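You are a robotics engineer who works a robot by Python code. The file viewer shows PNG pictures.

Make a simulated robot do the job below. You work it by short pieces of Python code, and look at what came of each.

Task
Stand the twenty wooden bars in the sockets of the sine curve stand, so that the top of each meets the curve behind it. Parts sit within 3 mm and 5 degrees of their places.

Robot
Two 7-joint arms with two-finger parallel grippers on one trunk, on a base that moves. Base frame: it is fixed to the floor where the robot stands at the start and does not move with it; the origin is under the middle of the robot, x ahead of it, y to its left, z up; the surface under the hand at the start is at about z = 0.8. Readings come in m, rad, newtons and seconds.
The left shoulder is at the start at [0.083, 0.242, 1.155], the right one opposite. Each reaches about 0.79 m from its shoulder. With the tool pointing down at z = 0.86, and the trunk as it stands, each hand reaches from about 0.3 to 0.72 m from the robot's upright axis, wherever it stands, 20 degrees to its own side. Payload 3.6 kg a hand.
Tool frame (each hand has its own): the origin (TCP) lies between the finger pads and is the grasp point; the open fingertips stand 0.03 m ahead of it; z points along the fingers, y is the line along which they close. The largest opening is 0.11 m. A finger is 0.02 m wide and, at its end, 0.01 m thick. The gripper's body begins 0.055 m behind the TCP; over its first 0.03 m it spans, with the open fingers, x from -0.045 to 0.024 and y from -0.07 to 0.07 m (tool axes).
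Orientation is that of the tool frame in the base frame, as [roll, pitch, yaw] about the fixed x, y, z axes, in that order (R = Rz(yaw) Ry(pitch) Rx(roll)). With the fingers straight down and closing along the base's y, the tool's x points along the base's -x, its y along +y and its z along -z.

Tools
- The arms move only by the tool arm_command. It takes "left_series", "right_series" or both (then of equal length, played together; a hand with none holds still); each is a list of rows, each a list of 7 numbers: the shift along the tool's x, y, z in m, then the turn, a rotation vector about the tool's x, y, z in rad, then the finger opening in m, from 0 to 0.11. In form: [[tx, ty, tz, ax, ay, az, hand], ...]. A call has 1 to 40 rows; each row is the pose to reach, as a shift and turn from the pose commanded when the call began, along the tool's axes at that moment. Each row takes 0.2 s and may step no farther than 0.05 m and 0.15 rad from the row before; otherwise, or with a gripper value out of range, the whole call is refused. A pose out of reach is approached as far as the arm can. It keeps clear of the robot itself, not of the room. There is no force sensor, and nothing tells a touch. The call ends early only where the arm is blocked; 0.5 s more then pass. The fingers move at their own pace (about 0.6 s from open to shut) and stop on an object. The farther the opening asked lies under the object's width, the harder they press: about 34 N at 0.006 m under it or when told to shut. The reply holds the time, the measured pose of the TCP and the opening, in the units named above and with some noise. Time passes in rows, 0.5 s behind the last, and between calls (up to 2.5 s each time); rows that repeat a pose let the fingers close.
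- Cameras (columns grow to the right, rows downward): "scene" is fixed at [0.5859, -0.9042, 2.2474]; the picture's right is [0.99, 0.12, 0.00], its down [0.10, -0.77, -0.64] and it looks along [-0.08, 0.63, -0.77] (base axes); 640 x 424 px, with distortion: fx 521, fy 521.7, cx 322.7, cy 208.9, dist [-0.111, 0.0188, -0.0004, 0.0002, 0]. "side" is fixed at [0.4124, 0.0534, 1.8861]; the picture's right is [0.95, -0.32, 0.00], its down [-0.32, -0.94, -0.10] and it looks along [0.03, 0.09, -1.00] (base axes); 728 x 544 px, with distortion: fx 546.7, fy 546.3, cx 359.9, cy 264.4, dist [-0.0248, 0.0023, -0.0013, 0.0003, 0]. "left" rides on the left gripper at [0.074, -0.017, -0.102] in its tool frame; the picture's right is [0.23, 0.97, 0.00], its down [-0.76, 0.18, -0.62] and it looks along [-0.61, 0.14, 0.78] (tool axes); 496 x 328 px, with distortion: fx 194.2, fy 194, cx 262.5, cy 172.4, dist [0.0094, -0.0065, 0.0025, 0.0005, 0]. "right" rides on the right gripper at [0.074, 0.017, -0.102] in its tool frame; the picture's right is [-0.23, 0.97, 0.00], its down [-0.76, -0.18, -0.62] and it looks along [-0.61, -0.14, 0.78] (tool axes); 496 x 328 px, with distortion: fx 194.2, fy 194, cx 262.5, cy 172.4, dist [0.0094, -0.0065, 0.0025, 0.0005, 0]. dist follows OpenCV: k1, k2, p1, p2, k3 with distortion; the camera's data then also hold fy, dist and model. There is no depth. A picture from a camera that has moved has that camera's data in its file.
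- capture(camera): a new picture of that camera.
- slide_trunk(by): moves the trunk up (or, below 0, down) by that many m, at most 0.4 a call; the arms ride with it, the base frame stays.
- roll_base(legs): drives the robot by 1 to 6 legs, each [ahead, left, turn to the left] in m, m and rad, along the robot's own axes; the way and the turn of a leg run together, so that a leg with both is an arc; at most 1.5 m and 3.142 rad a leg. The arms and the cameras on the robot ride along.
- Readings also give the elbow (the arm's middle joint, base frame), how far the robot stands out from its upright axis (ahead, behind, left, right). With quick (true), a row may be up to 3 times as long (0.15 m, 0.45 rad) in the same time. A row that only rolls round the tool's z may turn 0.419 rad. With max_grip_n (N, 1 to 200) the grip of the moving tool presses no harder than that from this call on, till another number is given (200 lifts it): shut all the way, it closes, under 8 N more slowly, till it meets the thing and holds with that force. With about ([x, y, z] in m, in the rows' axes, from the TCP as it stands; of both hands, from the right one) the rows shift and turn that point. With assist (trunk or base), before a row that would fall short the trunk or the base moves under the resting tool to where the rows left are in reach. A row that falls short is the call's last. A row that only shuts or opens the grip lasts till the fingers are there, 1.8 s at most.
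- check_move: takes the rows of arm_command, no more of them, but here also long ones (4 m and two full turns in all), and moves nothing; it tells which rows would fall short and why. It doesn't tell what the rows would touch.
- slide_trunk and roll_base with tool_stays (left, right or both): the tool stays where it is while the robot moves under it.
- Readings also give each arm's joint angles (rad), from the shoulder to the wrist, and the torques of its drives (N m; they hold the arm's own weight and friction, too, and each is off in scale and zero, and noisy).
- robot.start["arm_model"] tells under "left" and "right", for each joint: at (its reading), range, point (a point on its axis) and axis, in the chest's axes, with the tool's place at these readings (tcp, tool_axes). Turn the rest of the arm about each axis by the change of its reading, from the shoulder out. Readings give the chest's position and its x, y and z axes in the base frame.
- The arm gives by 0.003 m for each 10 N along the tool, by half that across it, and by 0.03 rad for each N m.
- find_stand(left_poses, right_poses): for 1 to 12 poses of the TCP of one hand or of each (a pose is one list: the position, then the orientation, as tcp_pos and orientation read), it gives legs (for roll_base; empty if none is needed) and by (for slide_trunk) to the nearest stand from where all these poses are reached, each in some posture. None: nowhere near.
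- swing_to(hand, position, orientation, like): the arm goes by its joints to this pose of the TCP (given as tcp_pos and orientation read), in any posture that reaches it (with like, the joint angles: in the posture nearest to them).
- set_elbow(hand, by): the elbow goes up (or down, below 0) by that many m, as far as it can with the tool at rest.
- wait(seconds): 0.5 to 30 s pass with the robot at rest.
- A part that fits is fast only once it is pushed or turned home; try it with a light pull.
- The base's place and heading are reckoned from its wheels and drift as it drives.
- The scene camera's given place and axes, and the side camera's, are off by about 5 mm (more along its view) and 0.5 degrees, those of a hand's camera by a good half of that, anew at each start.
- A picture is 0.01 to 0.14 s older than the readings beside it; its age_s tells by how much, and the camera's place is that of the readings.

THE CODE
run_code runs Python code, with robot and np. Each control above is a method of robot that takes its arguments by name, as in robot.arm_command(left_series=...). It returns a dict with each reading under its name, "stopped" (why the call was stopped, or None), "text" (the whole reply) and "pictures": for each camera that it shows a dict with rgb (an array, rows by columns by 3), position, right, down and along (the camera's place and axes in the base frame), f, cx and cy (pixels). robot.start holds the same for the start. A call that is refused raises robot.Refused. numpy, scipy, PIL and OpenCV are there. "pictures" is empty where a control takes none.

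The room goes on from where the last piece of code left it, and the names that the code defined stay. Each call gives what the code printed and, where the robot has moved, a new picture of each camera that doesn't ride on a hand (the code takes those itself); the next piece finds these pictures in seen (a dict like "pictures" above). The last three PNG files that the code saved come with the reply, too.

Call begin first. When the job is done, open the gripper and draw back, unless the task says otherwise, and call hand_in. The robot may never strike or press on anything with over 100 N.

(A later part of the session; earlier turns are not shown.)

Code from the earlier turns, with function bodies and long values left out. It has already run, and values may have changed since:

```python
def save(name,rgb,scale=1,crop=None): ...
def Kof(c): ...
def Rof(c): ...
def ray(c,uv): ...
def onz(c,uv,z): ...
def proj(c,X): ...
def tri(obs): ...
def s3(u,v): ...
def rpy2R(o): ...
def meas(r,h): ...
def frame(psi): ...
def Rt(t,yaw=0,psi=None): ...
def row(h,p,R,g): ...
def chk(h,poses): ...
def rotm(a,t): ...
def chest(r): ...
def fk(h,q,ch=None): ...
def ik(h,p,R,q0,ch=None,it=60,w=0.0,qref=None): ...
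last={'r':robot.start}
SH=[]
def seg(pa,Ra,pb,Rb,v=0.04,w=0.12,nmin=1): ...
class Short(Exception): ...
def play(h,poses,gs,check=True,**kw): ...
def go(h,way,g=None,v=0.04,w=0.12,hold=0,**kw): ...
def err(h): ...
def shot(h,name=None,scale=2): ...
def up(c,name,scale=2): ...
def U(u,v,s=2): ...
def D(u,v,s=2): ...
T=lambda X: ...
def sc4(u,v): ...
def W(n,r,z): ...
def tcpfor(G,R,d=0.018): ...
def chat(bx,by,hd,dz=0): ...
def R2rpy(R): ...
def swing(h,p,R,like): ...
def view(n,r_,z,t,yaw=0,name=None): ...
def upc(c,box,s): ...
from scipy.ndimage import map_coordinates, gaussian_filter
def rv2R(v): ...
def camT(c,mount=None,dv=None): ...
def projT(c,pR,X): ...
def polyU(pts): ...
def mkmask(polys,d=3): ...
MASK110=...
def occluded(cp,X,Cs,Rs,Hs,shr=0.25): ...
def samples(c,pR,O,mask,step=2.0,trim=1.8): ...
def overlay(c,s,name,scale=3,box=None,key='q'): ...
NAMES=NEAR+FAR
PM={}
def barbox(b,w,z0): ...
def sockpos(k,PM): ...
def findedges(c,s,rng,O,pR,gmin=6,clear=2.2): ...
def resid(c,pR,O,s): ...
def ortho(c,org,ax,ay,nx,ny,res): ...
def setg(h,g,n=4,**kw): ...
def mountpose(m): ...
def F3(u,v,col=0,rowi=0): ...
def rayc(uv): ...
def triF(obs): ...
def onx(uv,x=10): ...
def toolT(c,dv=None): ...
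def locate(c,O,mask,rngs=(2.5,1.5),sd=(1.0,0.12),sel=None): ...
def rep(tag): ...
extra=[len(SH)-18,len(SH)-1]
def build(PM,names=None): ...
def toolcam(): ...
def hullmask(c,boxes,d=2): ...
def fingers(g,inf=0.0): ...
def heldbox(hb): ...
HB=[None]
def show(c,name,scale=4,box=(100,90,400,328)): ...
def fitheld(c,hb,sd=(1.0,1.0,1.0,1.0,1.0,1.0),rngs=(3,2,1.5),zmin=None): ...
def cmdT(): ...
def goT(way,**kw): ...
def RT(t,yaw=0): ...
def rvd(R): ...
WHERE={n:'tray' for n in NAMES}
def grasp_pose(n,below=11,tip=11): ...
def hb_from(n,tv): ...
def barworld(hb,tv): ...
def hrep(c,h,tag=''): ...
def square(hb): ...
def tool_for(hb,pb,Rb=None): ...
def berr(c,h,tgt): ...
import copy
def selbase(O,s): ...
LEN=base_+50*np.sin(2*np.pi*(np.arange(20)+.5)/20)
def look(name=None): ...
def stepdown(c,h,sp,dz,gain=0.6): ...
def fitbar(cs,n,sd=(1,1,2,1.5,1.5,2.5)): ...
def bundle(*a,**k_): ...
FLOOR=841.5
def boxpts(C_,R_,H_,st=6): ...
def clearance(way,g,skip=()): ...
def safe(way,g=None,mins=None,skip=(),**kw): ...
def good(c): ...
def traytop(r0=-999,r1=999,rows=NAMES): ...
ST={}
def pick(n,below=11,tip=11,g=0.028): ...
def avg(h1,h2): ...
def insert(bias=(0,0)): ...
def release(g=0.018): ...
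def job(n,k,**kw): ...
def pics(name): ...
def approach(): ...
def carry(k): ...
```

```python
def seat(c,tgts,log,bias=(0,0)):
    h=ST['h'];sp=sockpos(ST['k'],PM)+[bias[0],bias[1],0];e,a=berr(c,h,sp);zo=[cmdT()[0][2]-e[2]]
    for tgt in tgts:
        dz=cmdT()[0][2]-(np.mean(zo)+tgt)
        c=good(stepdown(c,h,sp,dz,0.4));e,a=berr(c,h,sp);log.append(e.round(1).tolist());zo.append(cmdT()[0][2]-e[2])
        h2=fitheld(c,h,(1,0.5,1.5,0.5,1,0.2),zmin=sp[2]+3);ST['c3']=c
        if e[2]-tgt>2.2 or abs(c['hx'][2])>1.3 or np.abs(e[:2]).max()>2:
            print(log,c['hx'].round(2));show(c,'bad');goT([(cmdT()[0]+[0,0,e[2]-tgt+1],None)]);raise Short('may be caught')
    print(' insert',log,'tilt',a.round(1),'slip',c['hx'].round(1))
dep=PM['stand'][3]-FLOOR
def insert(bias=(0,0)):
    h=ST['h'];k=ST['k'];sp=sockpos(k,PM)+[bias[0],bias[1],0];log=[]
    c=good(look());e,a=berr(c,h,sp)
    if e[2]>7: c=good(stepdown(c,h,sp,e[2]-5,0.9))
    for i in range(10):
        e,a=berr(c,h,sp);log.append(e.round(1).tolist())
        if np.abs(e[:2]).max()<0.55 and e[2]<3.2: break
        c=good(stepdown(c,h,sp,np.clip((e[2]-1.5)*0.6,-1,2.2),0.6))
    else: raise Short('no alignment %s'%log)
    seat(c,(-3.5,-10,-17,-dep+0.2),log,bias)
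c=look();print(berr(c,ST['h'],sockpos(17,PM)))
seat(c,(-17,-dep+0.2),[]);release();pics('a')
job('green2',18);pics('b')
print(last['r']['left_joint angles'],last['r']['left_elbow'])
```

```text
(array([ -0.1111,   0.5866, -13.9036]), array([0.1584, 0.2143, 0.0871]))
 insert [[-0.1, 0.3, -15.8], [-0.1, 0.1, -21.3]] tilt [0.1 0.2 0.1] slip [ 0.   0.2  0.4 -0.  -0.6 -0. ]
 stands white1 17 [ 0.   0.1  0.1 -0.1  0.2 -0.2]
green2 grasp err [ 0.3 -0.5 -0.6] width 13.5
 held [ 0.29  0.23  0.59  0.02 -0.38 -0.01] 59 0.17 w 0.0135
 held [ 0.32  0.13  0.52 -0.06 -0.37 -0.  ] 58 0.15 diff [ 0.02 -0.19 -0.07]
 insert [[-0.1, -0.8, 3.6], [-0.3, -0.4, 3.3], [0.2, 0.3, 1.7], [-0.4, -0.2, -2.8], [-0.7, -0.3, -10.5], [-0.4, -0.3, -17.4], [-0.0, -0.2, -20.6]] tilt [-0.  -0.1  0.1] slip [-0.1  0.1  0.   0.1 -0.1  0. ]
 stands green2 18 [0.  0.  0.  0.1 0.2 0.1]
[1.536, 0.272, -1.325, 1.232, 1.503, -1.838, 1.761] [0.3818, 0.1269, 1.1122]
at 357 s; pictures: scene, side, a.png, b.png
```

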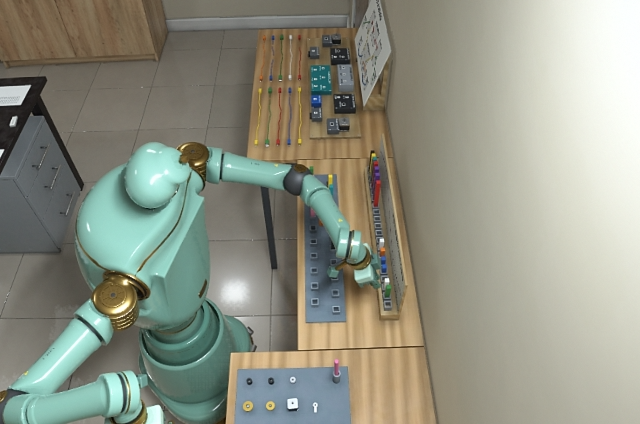

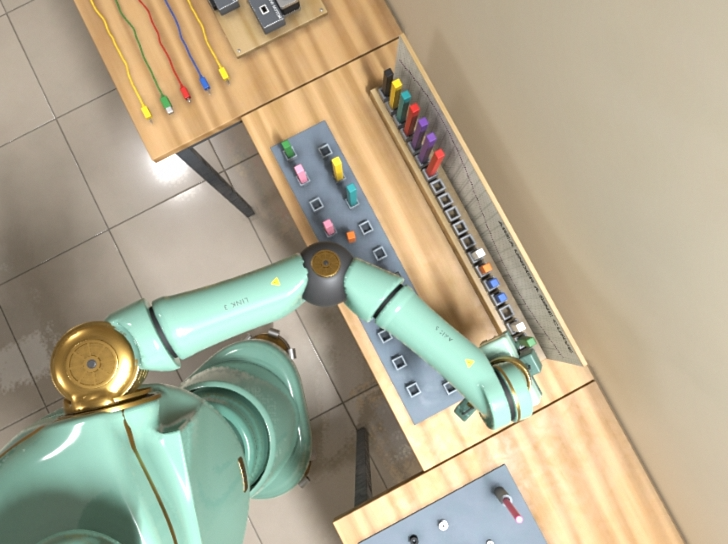

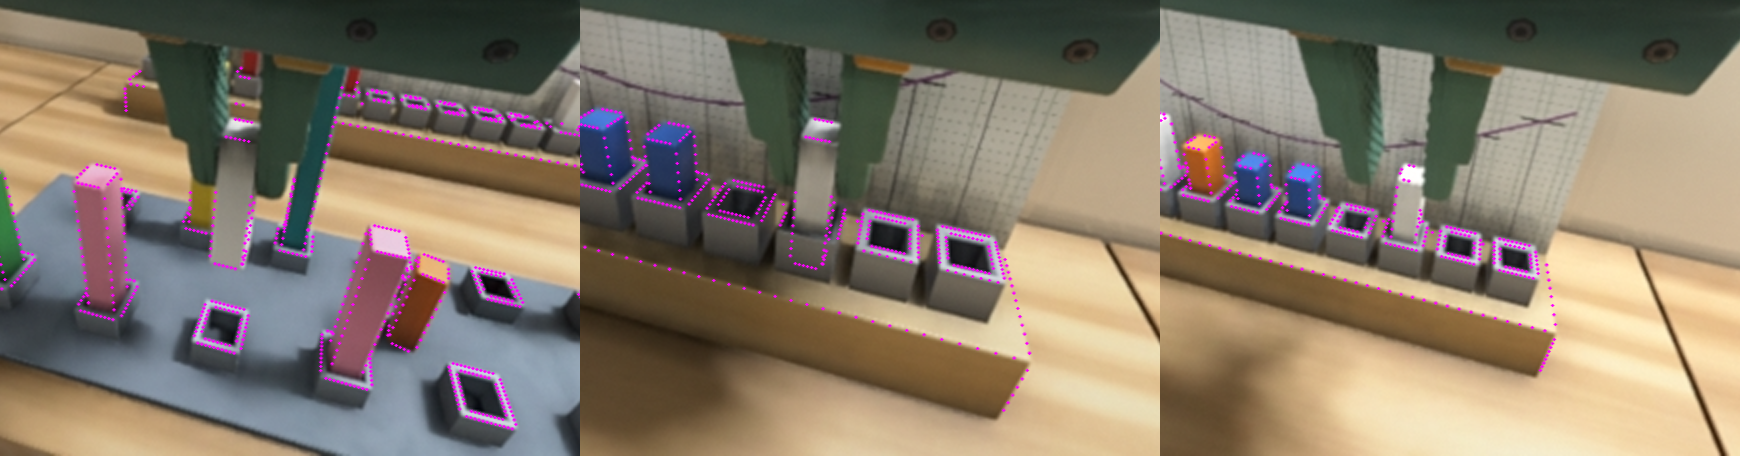

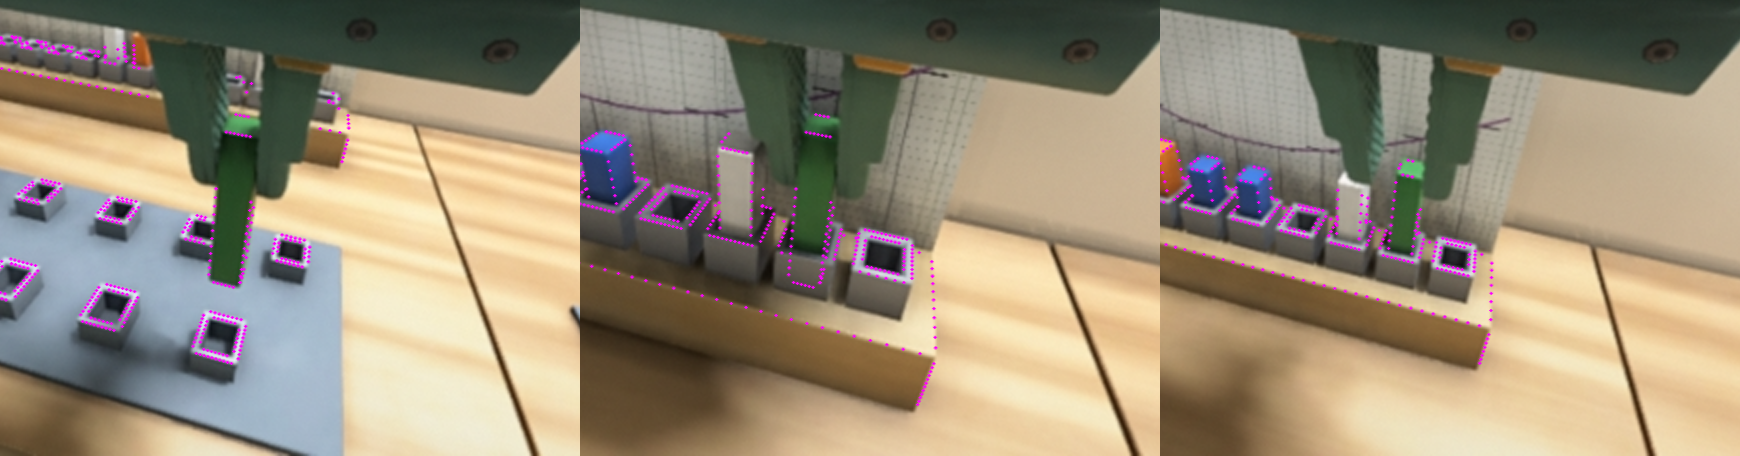

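```python
job('green1',11);pics('a')
job('pink1',10);pics('b')
job('pink2',19,g=0.025);pics('c')
print(last['r']['left_joint angles'],last['r']['left_elbow'])
```

```text
green1 grasp err [ 0.   0.5 -0.9] width 13.700000000000001
 held [ 0.05  0.15  0.38 -0.12  0.14  0.  ] 57 0.16 w 0.0137
 held [-0.02  0.02  0.19 -0.1  -0.06  0.  ] 58 0.18 diff [ 0.14 -0.11 -0.19]
 insert [[-0.4, 0.5, 4.6], [0.1, 0.4, 2.8], [0.1, 0.1, -3.6], [0.3, -0.1, -9.5], [-0.1, 0.5, -16.9], [-0.2, 0.4, -21.3]] tilt [-0.  -0.2  0.1] slip [-0.2  0.1  0.   0.1 -0.2 -0. ]
 stands green1 11 [-0.1  0.3  0.3 -0.1  0.2 -0.2]
pink1 grasp err [-0.9  0.  -0.5] width 13.5
 held [-0.48  0.27 -0.63  0.23  0.09 -0.01] 65 0.16 w 0.0135
 held [-0.55  0.3  -0.69  0.21 -0.27 -0.01] 64 0.14 diff [ 0.44 -0.01 -0.06]
 insert [[0.1, 0.8, 5.4], [-1.2, 0.6, 3.2], [-0.4, 0.6, 2.9], [0.1, 0.4, 2.2], [0.7, 0.0, -1.6], [0.7, -0.2, -11.0], [-0.0, 0.5, -17.5], [0.0, 0.2, -20.6]] tilt [ 0.  -0.2  0.2] slip [-0.5  0.1  0.5 -0.1 -0.2  0. ]
 stands pink1 10 [ 0.   0.1 -0.2 -0.   0.2 -0.4]
pink2 grasp err [-0.6  0.4 -0.6] width 13.4
 held [ 0.16 -0.05  0.19  0.04  0.12  0.  ] 63 0.11 w 0.0134
 held [ 0.07  0.32  0.23  0.09 -0.08 -0.01] 63 0.13 diff [0.18 0.43 0.04]
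 insert [[-0.4, -0.1, 5.2], [-0.3, -0.5, 3.5], [0.1, 0.4, 1.5], [-0.1, -0.1, -3.3], [-0.5, -0.3, -10.9], [-0.3, -0.4, -17.7], [-0.3, -0.2, -21.0]] tilt [-0.3 -0.2  0. ] slip [-0.   0.1 -0.   0.   0.1 -0. ]
 stands pink2 19 [-0.2  0.1 -0.6 -0.1  0.3 -0.2]
[1.562, 0.182, -1.306, 1.141, 1.499, -1.861, 1.763] [0.3849, 0.0952, 1.1205]
at 427 s; pictures: scene, side, a.png, b.png, c.png
```

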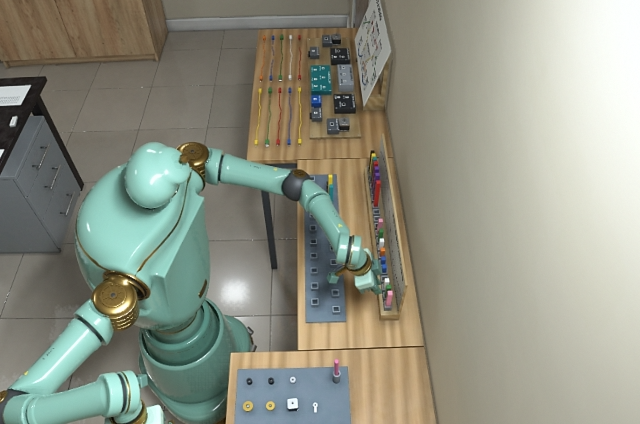

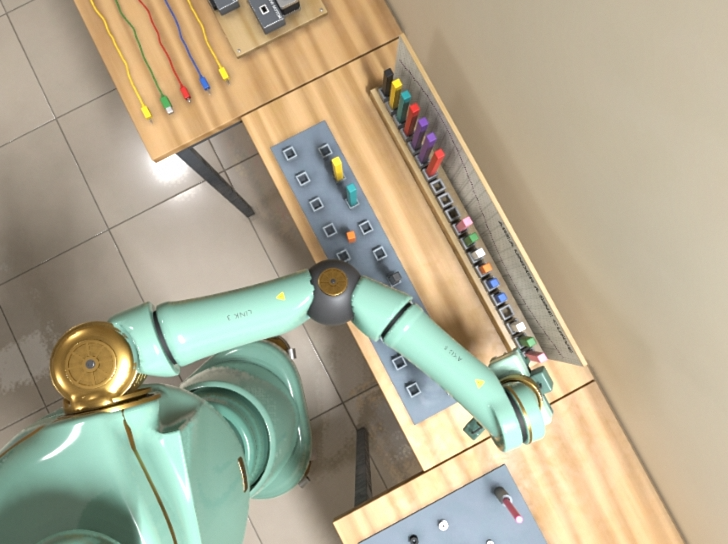

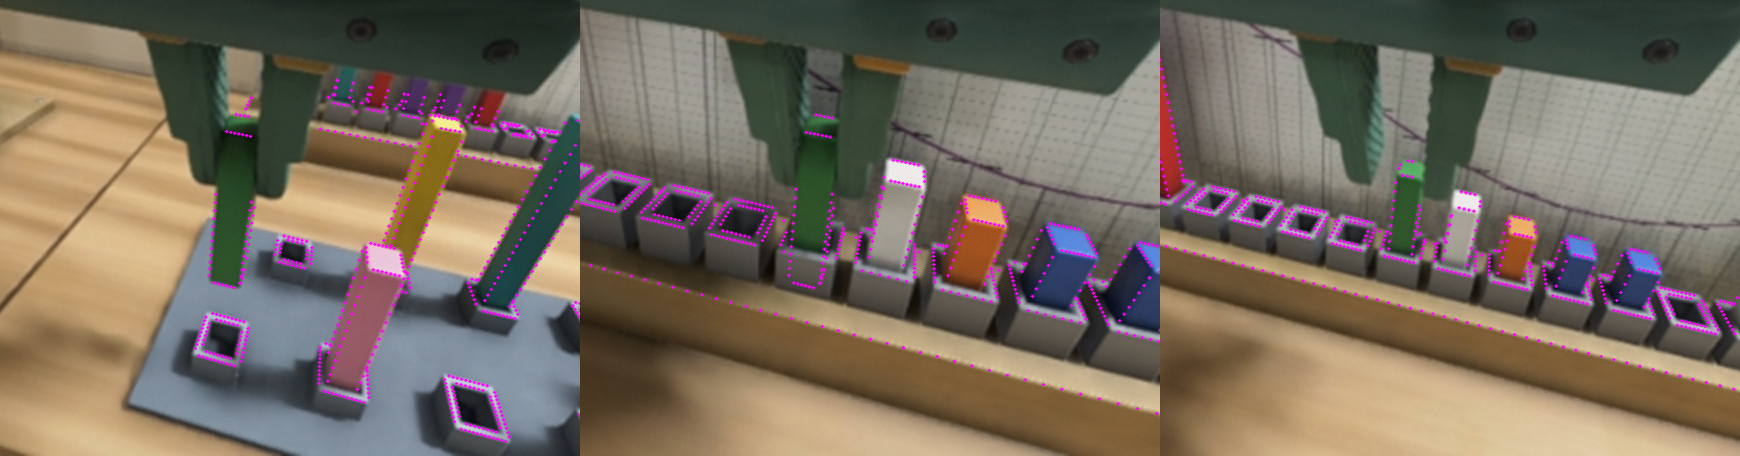

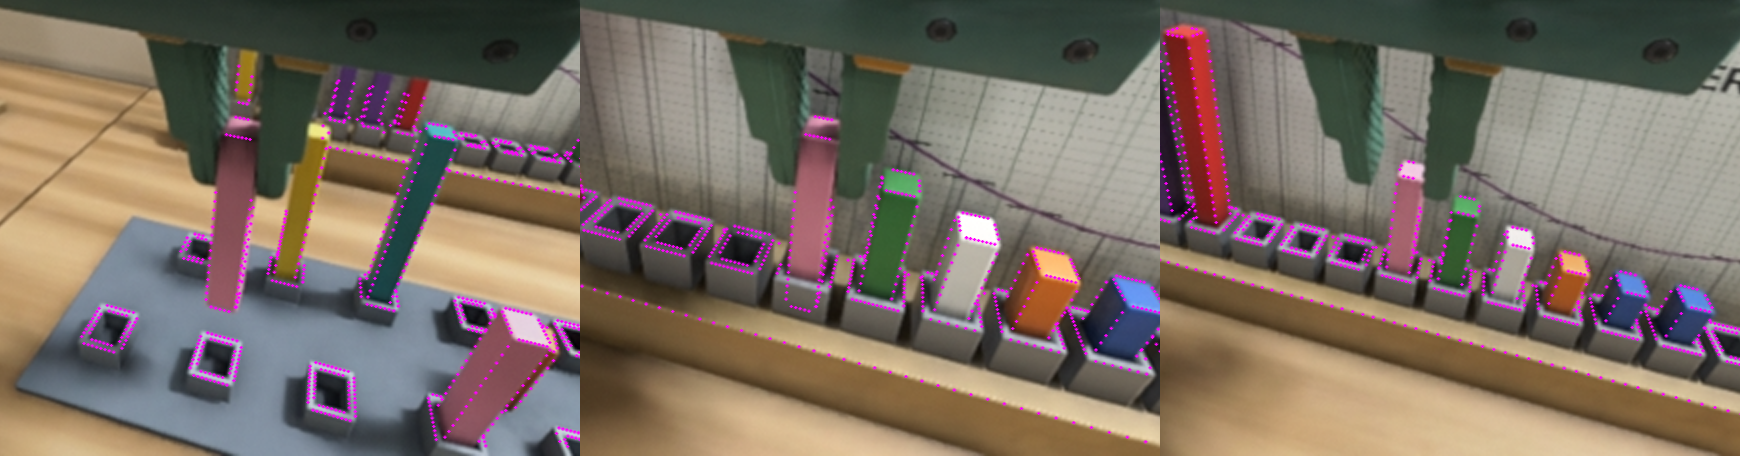

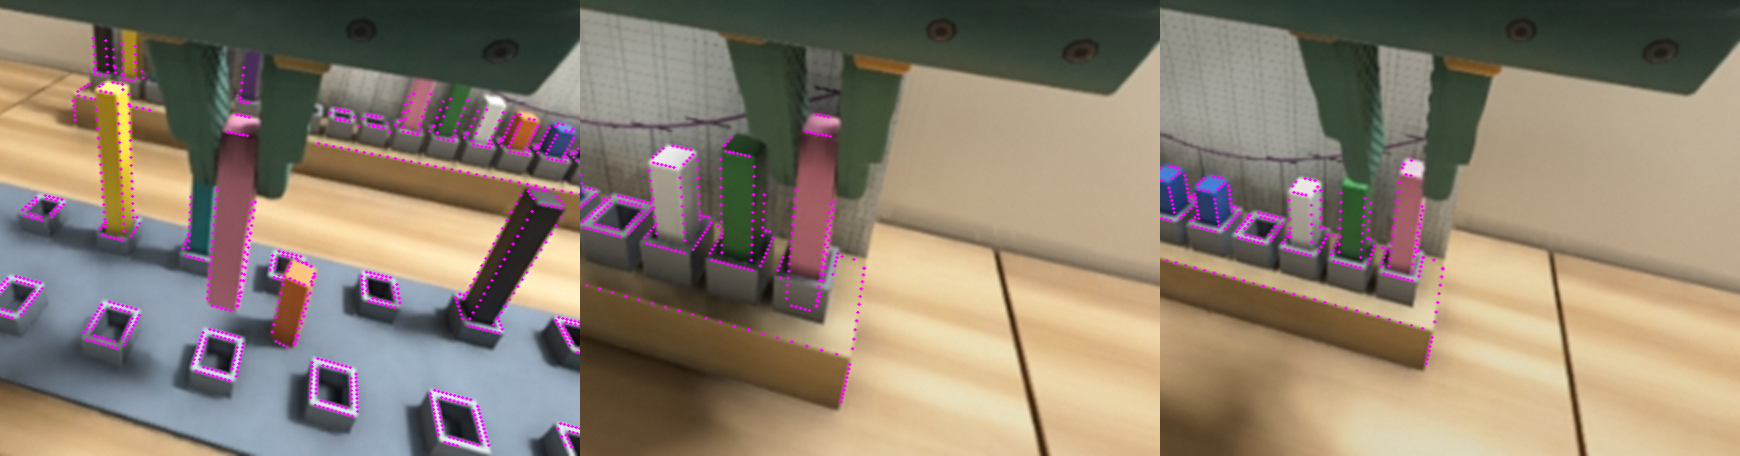

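```python
job('black1',9);pics('a')
job('yellow1',8);pics('b')
pick('teal1',below=7.5,tip=8.5);carry(7)
h=ST['h'];print(clearance([tool_for(h,sockpos(7,PM)-[0,0,dep])],18))
insert();release();pics('c')
```

```text
black1 grasp err [-0.5 -0.1  0.4] width 13.5
 held [-0.16  0.29  0.01  0.15 -0.14 -0.01] 65 0.09 w 0.0135
 held [-0.16  0.25 -0.02  0.03 -0.02 -0.01] 62 0.12 diff [-0.19 -0.25 -0.03]
 insert [[0.1, 0.8, 5.0], [-0.6, -0.2, 3.4], [0.2, 0.1, 2.4], [0.3, 1.0, -3.8], [0.2, 0.2, -10.2], [-0.0, -0.2, -17.9], [-0.1, -0.1, -21.5]] tilt [ 0.1 -0.1  0.2] slip [-0.4  0.5  0.1 -0.3 -0.4 -0. ]
 stands black1 9 [-0.  -0.2 -0.2 -0.2 -0.  -0.1]
yellow1 grasp err [-0.6 -0.2 -0.6] width 13.5
 held [-0.01  0.15  0.11 -0.07  0.06 -0.01] 74 0.11 w 0.0135
 held [-0.14  0.27  0.12  0.03 -0.02 -0.02] 75 0.14 diff [0.03 0.32 0.01]
 insert [[0.3, 0.1, 5.7], [0.5, -0.1, 3.9], [-0.0, -0.3, 2.2], [0.4, 0.2, -5.1], [0.0, 0.6, -9.9], [-0.2, -0.2, -17.2], [-0.4, -0.3, -20.8]] tilt [-0.1 -0.3  0.2] slip [-0.5  0.2  0.2 -0.  -0.1 -0. ]
 stands yellow1 8 [-0.4 -0.2 -0.  -0.3  0.2  0. ]
teal1 grasp err [-0.1  0.9 -0.1] width 13.299999999999999
 held [ 0.17  0.01  0.38 -0.23 -0.13 -0.  ] 78 0.08 w 0.0133
 held [ 0.18  0.06  0.37 -0.26 -0.12 -0.01] 78 0.16 diff [-0.   -0.01 -0.01]
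{'body': (40.7, 'board'), 'cam': (999, ''), 'fing': (0.5, 'red1'), 'bar': (0.0, 'so7')}
 insert [[-0.5, -0.8, 4.6], [-1.0, 0.1, 4.1], [-0.3, 0.1, 1.7], [-0.6, -0.2, -3.5], [0.2, 0.3, -9.9], [0.1, -0.3, -17.0], [-0.1, -0.4, -20.8]] tilt [-0.1 -0.2  0.3] slip [-0.3  0.2  0.3  0.1  0.3 -0. ]
 stands teal1 7 [-0.2 -0.3 -0.4 -0.1 -0.2  0.4]
at 488 s; pictures: scene, side, a.png, b.png, c.png
```

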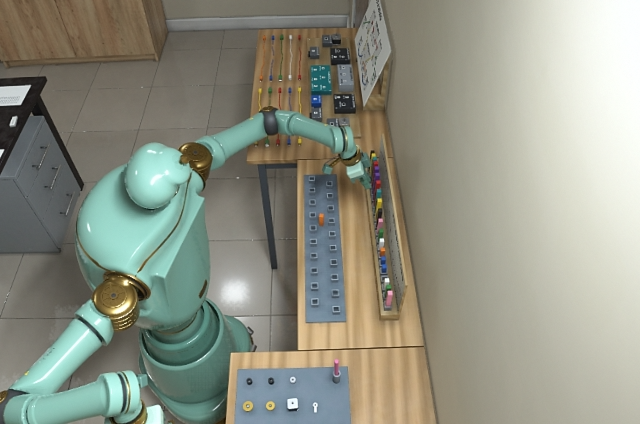

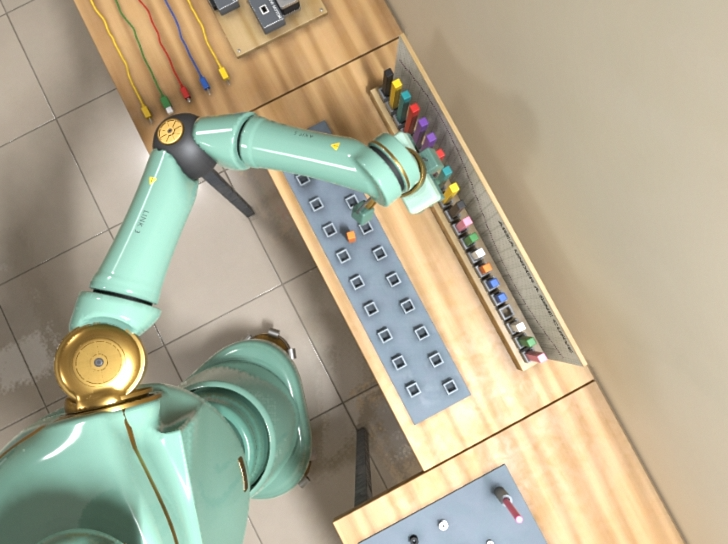

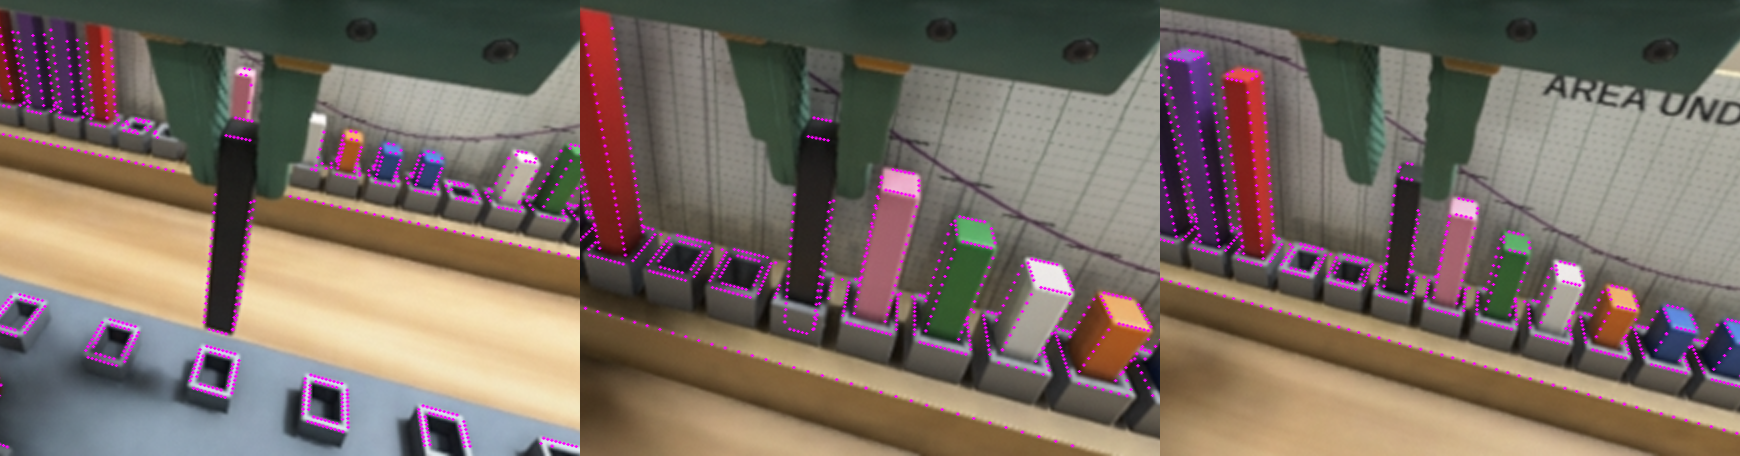

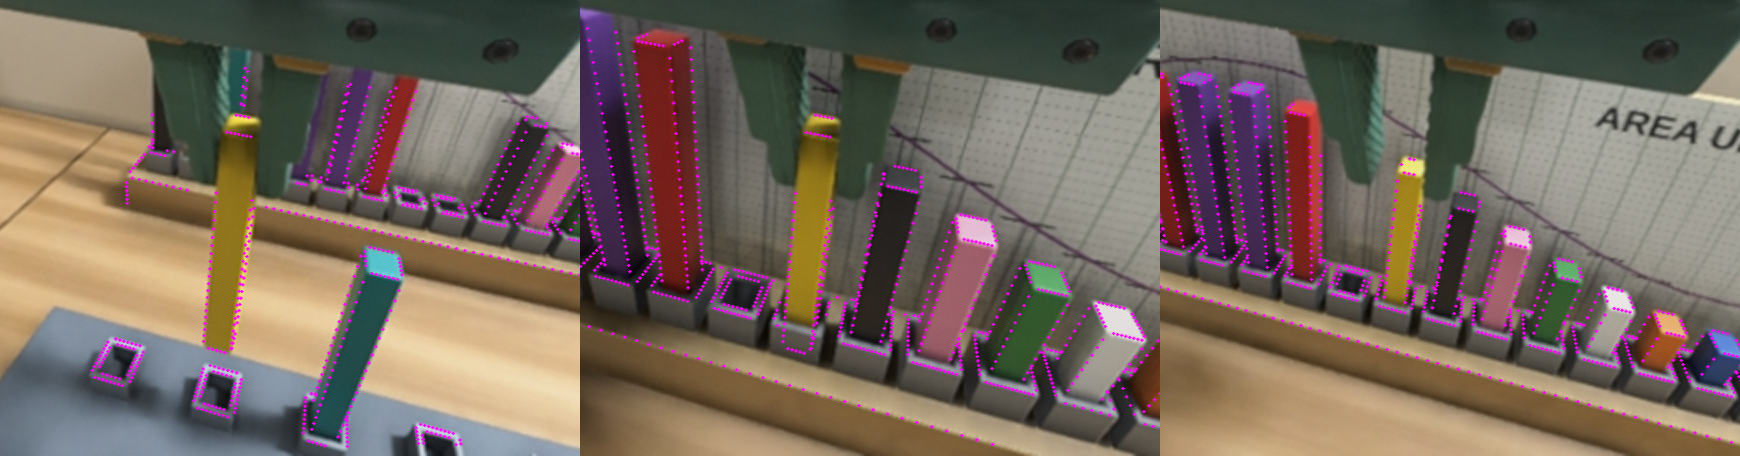

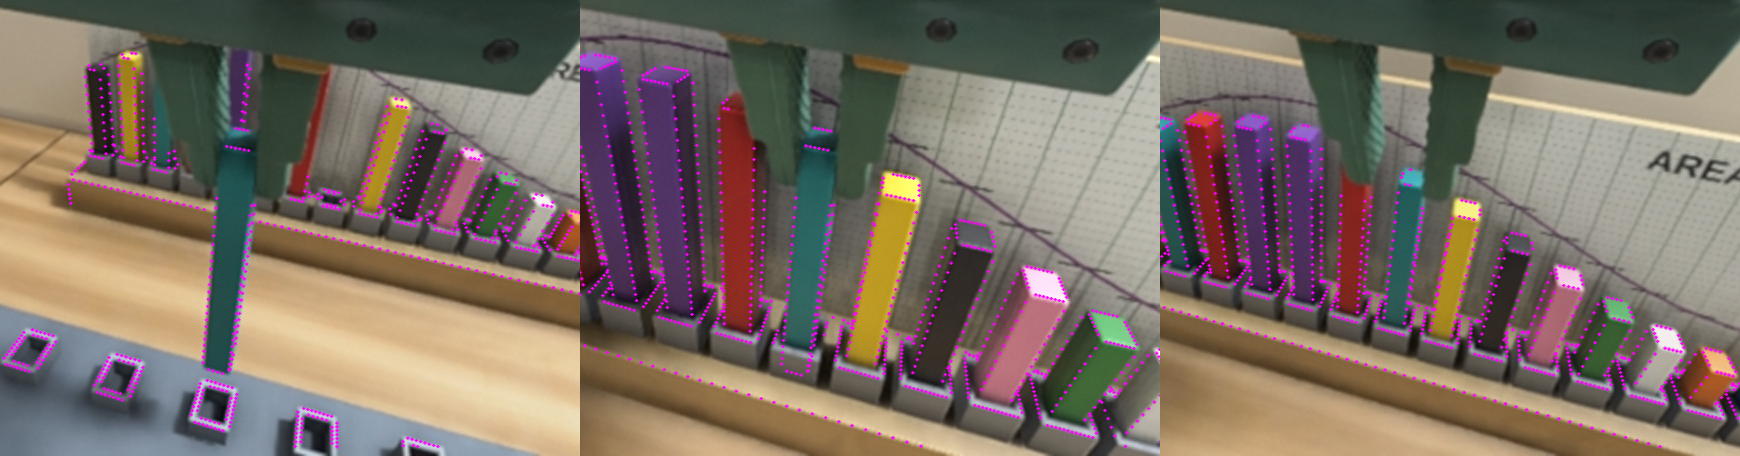

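```python
print(PM['orange1'])
pick('orange1',below=7.5,tip=8.5,g=0.024);carry(16)
h=ST['h'];print(clearance([tool_for(h,sockpos(16,PM)-[0,0,dep])],18))
insert();release();pics('a')
print(WHERE)
```

```text
[470.934  132.3621 -13.2239   0.       0.      52.0233]
orange1 grasp err [ 1.1 -0.6  0.4] width 13.299999999999999
 held [ 0.24  0.22 -0.03  0.03 -0.52 -0.01] 52 0.15 w 0.0133
 held [ 0.01  0.2   0.08  0.03 -0.28 -0.01] 52 0.24 diff [-0.4  -0.02  0.12]
{'body': (14.3, 'board'), 'cam': (999, ''), 'fing': (1.3, 'white1'), 'bar': (0.0, 'so16')}
 insert [[-0.6, -0.2, 4.3], [-0.1, -0.2, 3.6], [-0.7, 0.4, 1.5], [0.7, 0.3, 1.4], [0.1, 0.1, 1.0], [-0.3, 0.0, -3.2], [-0.5, 0.7, -9.4], [0.1, -0.1, -16.0], [-0.5, -0.1, -21.1]] tilt [-0.1  0.1 -0. ] slip [ 0.   0.2 -0.2  0.  -0.3 -0. ]
 stands orange1 16 [-0.2 -0.1  0.1 -0.   0.3 -0.1]
{'green1': 11, 'pink1': 10, 'white1': 17, 'pink2': 19, 'orange1': 16, 'white2': 12, 'orange2': 13, 'blue1': 14, 'blue2': 15, 'green2': 18, 'purple1': 5, 'yellow1': 8, 'teal1': 7, 'teal2': 2, 'red1': 6, 'black1': 9, 'red2': 3, 'purple2': 4, 'black2': 0, 'yellow2': 1}
at 510 s; pictures: scene, side, a.png
```

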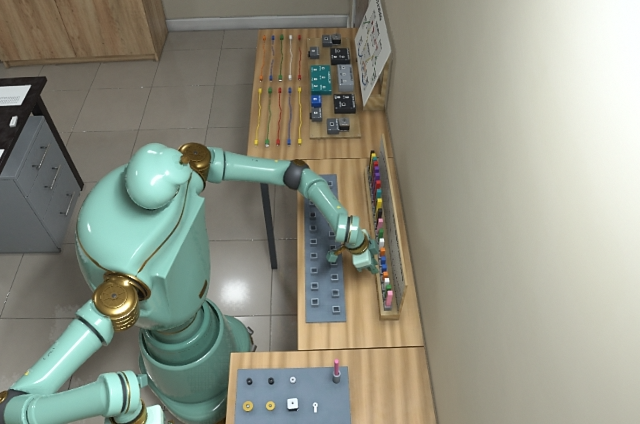

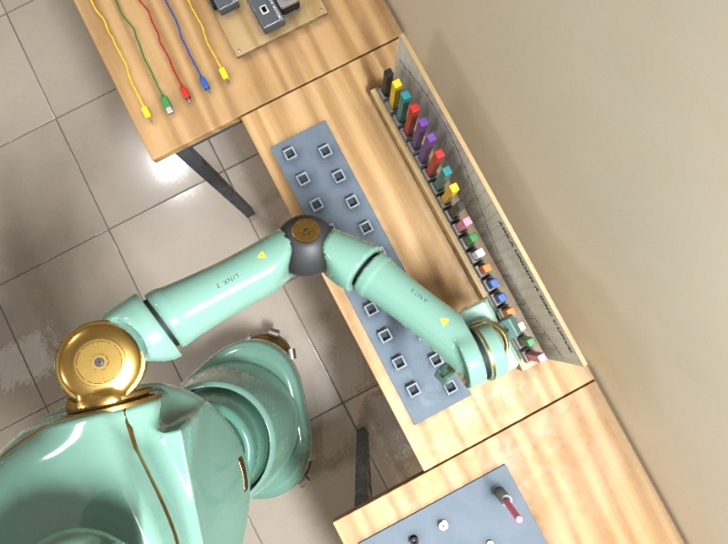

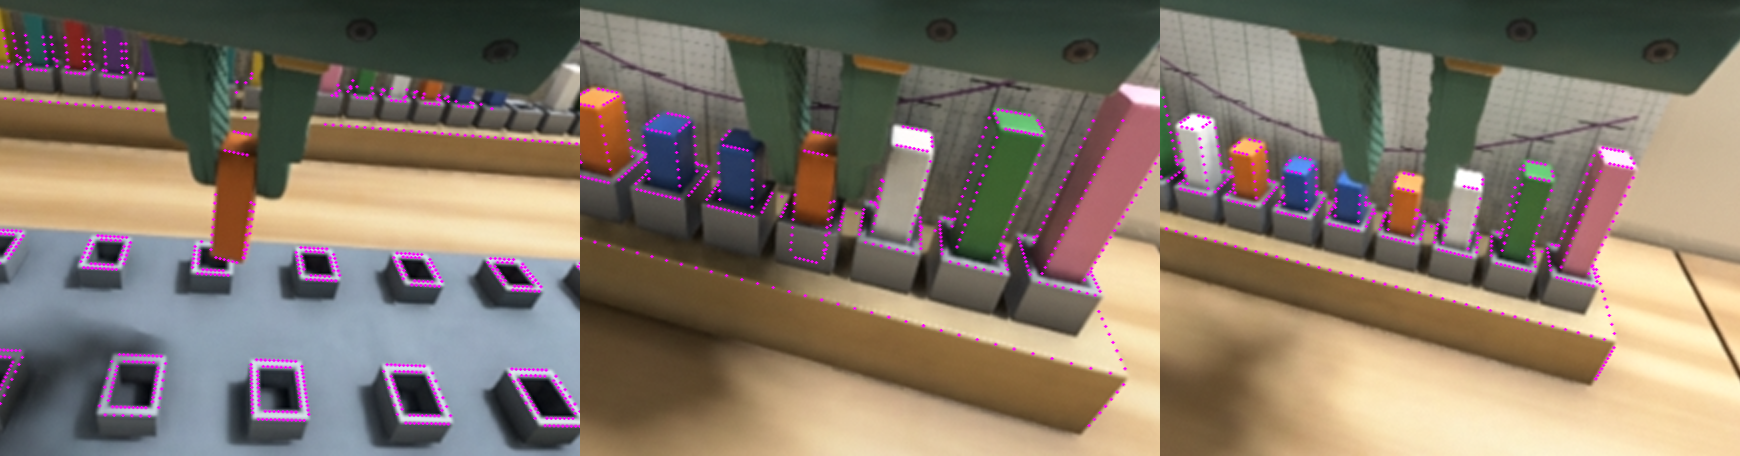

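```python
safe([((560,cmdT()[0][1],1000),RT(25))])
setg('left',0.11)
FIN=[]
for p_,t_ in [((570,-150,990),30),((580,-40,1020),25),((545,-60,960),42),((570,90,1040),35),((585,200,1060),25),((560,290,1040),35),((520,200,1000),42),((520,70,1020),40)]:
    safe([(p_,RT(t_))],hold=1);FIN.append(good(look()))
fr=[(n_,j) for n_ in NAMES for j in range(6)]+[('stand',j) for j in(0,1,2)]
keep=copy.deepcopy(PM)
pr={(n_,j):(PM[n_][j],(1.5,1.5,4,2,2,3)[j]) for n_ in NAMES for j in range(6)}
for rg in(3,2,1.5): SS,s_=bundle([c['id'] for c in FIN],PM,fr,pr,rg,its=2,dvs=(0.7,0.05),sel=selbase)
print('stand moved',(PM['stand']-keep['stand'])[:3].round(2))
# height of the curve above each socket, by finding the board plane first
def curve(c,nb):
    rs=np.array([sockpos(k,PM)[1] for k in range(20)]);out=[]
    pR=camT(c,PM['mount'],c.get('dv'))
    for k in range(20):
        zs=FLOOR+LEN[k]+np.arange(-12,12.01,0.25);q=projT(c,pR,np.c_[zs*0+nb,zs*0+rs[k],zs])
        if q.min()<3 or q[:,0].max()>492 or q[:,1].max()>324 or MASK110[q[:,1].astype(int),q[:,0].astype(int)].any(): out.append(np.nan);continue
        v=map_coordinates(c['rgb'][...,1].astype(float),q.T[::-1],order=3);w=np.maximum(np.median(v)-v-8,0)**2;out.append((w*zs).sum()/w.sum() if w.sum()>0 else np.nan)
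    return np.array(out)
import warnings;warnings.simplefilter('ignore')
best=None
for nb in np.arange(684,694,0.5):
    Zc=np.array([curve(SH[i],nb) for i in(9,10,11,20,21,22,23,24,25,26,27,extra[0],extra[1])]);sp_=np.nanmedian(np.abs(Zc-np.nanmedian(Zc,0)))
    if best is None or sp_<best[0]: best=(sp_,nb,np.nanmedian(Zc,0))
print('board plane',best[:2])
for k in range(20):
    n_=[m for m in NAMES if WHERE[m]==k][0];b=PM[n_];sp=sockpos(k,PM)
    print(k+1,n_,'off',(b[:2]-sp[:2]).round(1),'yaw',b[2].round(1),'lean',b[3:5].round(1),'top-curve',round(FLOOR+b[5]-best[2][k],1))
up(FIN[-1],'a',3);up(FIN[2],'b');up(FIN[6],'c')
```

```text
stand moved [ 0.03  0.09 -0.  ]
board plane (np.float64(0.13037708165836648), np.float64(691.0))
1 black2 off [ 0.5 -0.2] yaw -1.5 lean [-0.   0.1] top-curve -0.1
2 yellow2 off [ 0.7 -0.1] yaw 0.4 lean [-0.1  0.1] top-curve -0.6
3 teal2 off [0.9 0.3] yaw 0.8 lean [0.1 0. ] top-curve -0.4
4 red2 off [1.  0.1] yaw 0.4 lean [ 0.1 -0.1] top-curve -0.3
5 purple2 off [ 0.7 -0.1] yaw -0.6 lean [-0. -0.] top-curve -0.4
6 purple1 off [0.1 0.5] yaw 0.8 lean [ 0.1 -0. ] top-curve -0.4
7 red1 off [-0.1 -0.3] yaw -0.2 lean [ 0.1 -0.1] top-curve -0.0
8 teal1 off [-0.2 -0.5] yaw -0.3 lean [-0.1 -0. ] top-curve 0.3
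9 yellow1 off [ 0.1 -0.1] yaw -0.2 lean [-0.1 -0.1] top-curve -0.1
10 black1 off [0.5 0.3] yaw -2.1 lean [-0.1 -0.4] top-curve 0.1
11 pink1 off [0.2 0.3] yaw 0.1 lean [-0.2 -0.5] top-curve 0.2
12 green1 off [-0.   0.2] yaw -0.8 lean [-0.2 -0.3] top-curve 0.2
13 white2 off [0.6 0.1] yaw -0.8 lean [-0.5 -1.2] top-curve 0.1
14 orange2 off [0.7 0.6] yaw -0.5 lean [ 0.1 -0.6] top-curve 0.1
15 blue1 off [0.1 0.2] yaw 0.0 lean [ 0.4 -0.1] top-curve 0.4
16 blue2 off [-0.2  0. ] yaw -0.1 lean [ 0.3 -0.1] top-curve 0.1
17 orange1 off [ 0.2 -0.2] yaw -0.2 lean [ 0.1 -0.3] top-curve 0.2
18 white1 off [0.9 0. ] yaw -0.2 lean [-0.6 -1.2] top-curve 0.1
19 green2 off [ 0.6 -0.2] yaw -0.6 lean [-0.1 -0.1] top-curve 0.4
20 pink2 off [ 0.4 -0.4] yaw 0.4 lean [-0.2 -0.1] top-curve 0.1
at 522 s; pictures: scene, side, a.png, b.png, c.png
```

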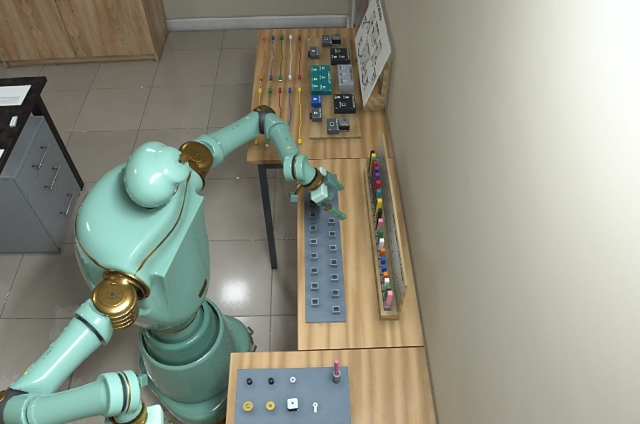

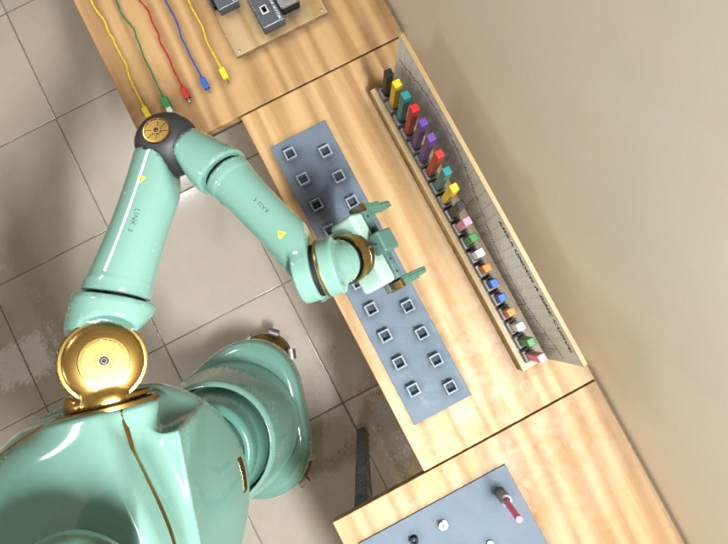

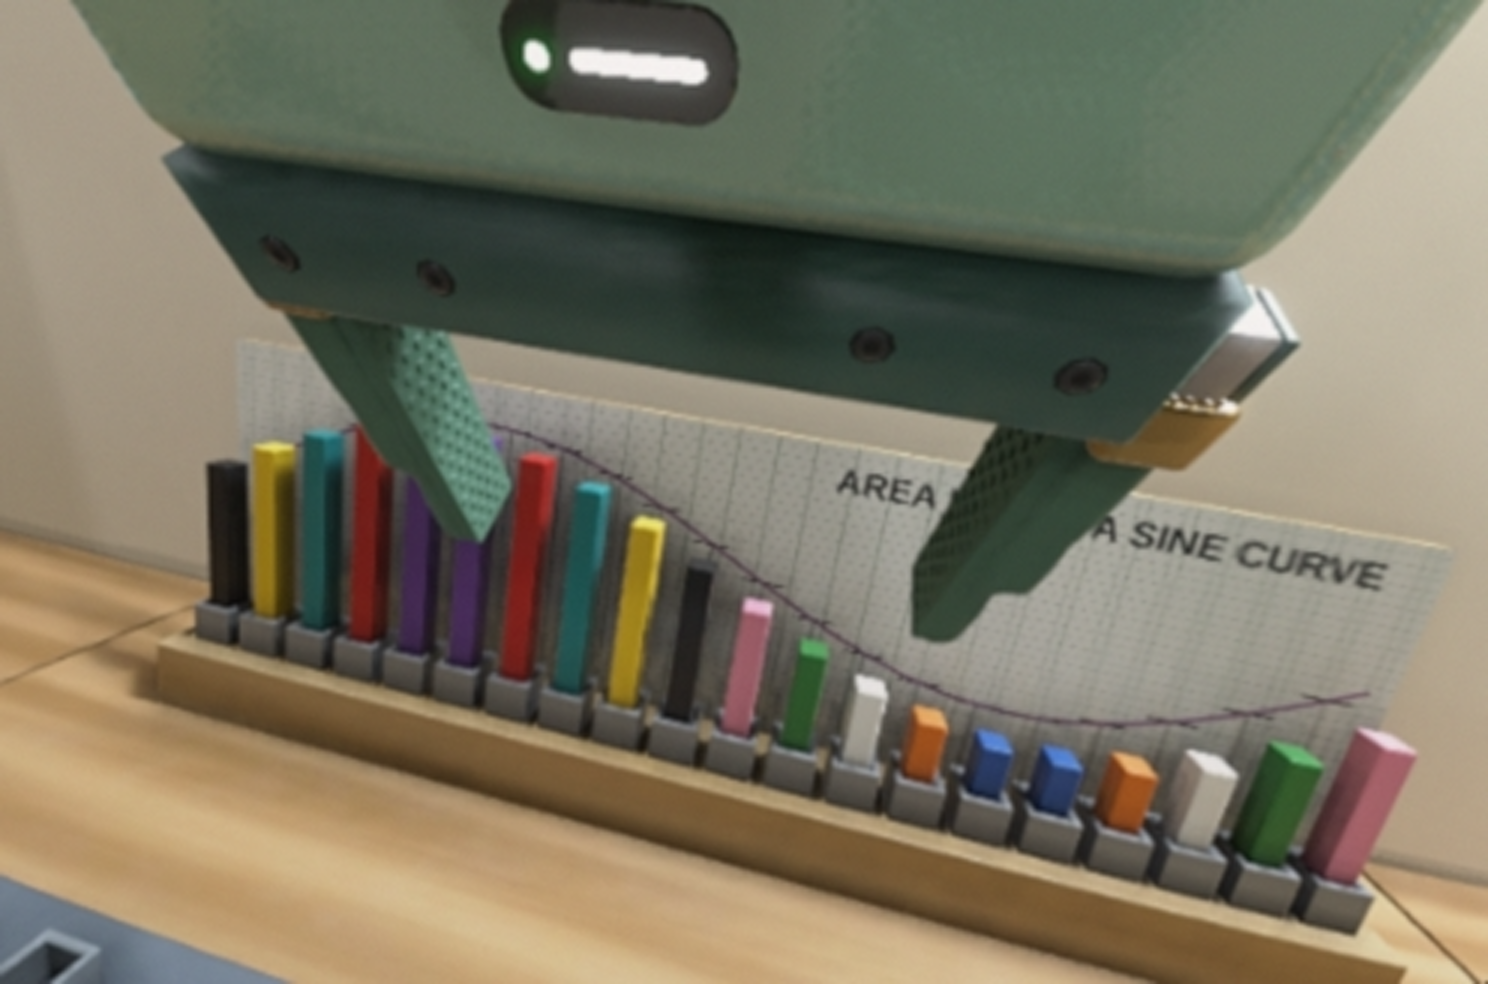

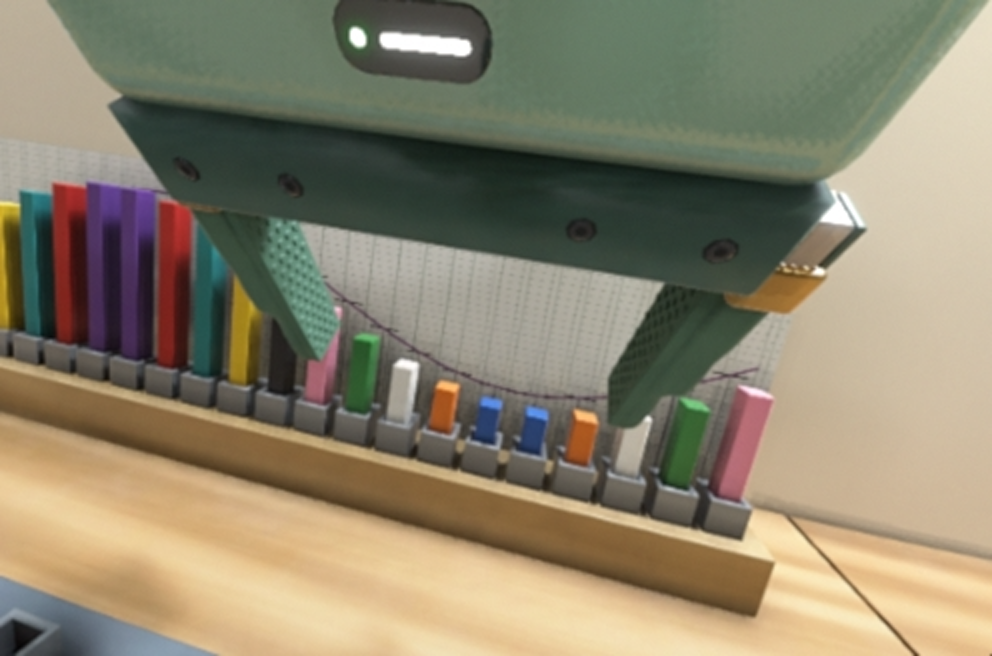

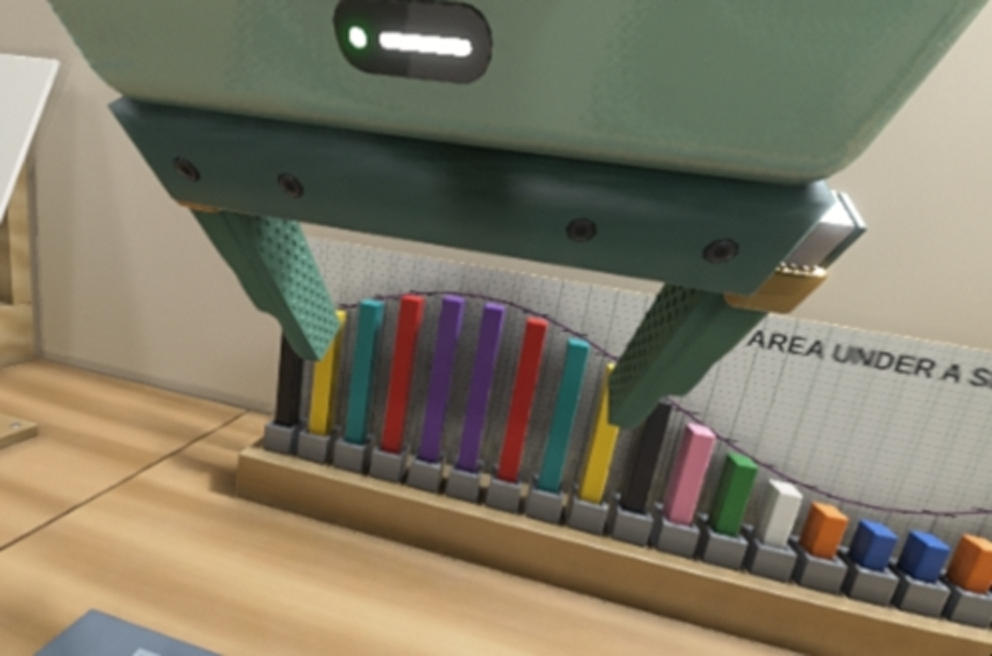

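```python
safe([((470,130,1130),RT(25))],hold=2)
r=robot.wait(seconds=2);last['r']=r;print(r['text'])
up(shot('left'),'a')
```

```text
t: 525.2
left_tcp_pos: [0.4421, 0.2007, 1.1295]
left_orientation: [3.14, 0.439, -2.989]
left_gripper_width: 0.11
left_joint angles: [1.614, 1.356, -0.941, 2.192, 2.262, -2.25, 1.833]
left_joint torques: [7.67, 1.52, 6.48, -1.48, -0.46, -0.07, 0.06]
left_elbow: [0.2001, 0.3912, 1.1741]
right_tcp_pos: [0.1916, -0.6742, 1.1392]
right_orientation: [3.141, 0.263, 1.965]
right_gripper_width: 0.1098
right_joint angles: [1.529, 1.908, -0.846, 2.166, -2.426, 2.463, -2.773]
right_joint torques: [2.48, 1.87, 7.44, -0.05, -0.3, -0.31, 0.04]
right_elbow: [-0.0896, -0.6667, 1.2052]
trunk travel left (down, up): [-0.282, 0.481]
robot x, y, heading: [-0.0296, -0.1245, -0.109]
stands out: [0.469, 0.296, 0.612, 0.611]
chest position: [0.0297, -0.1325, 1.171]
chest axes: [[0.9805, -0.1107, -0.1623], [0.1122, 0.9937, 0.0], [0.1613, -0.0182, 0.9867]]
at 525 s; pictures: scene, side, a.png
```

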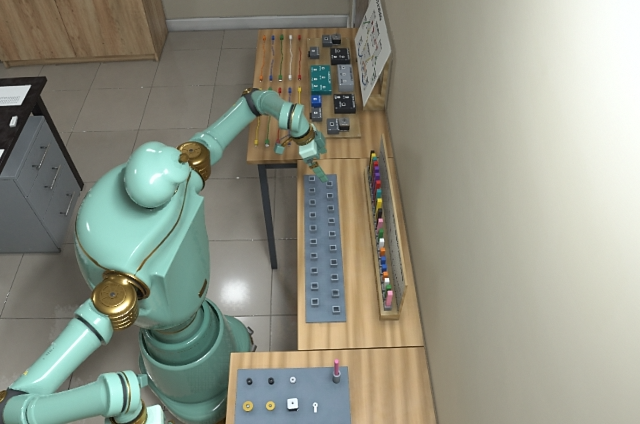

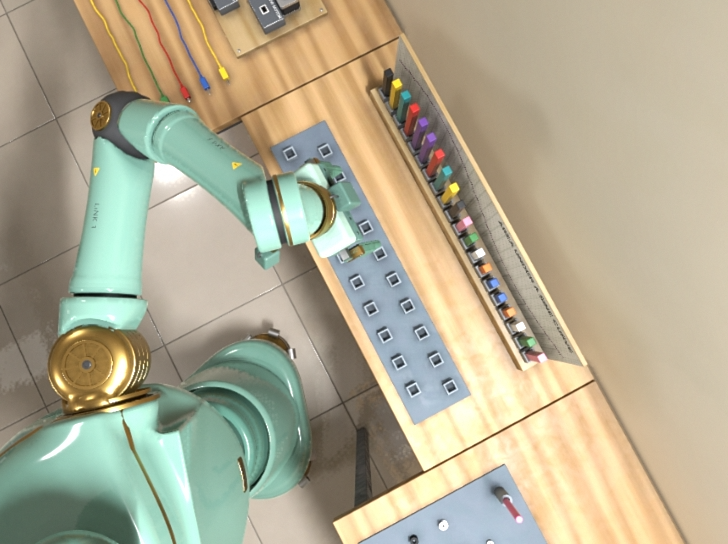

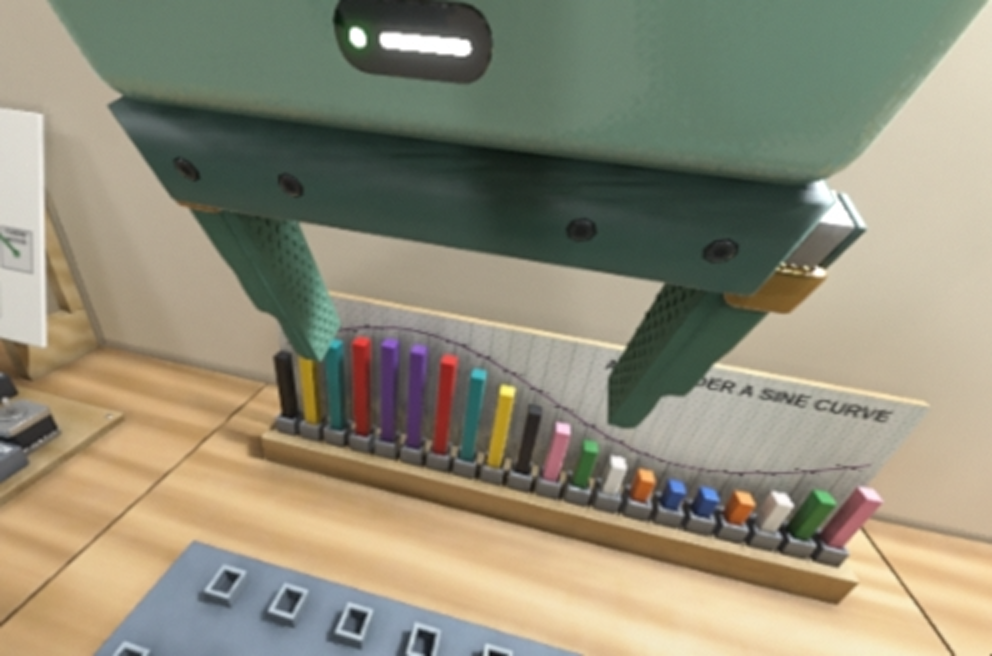

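Request:
hand_in()

```text
Handed in.
```

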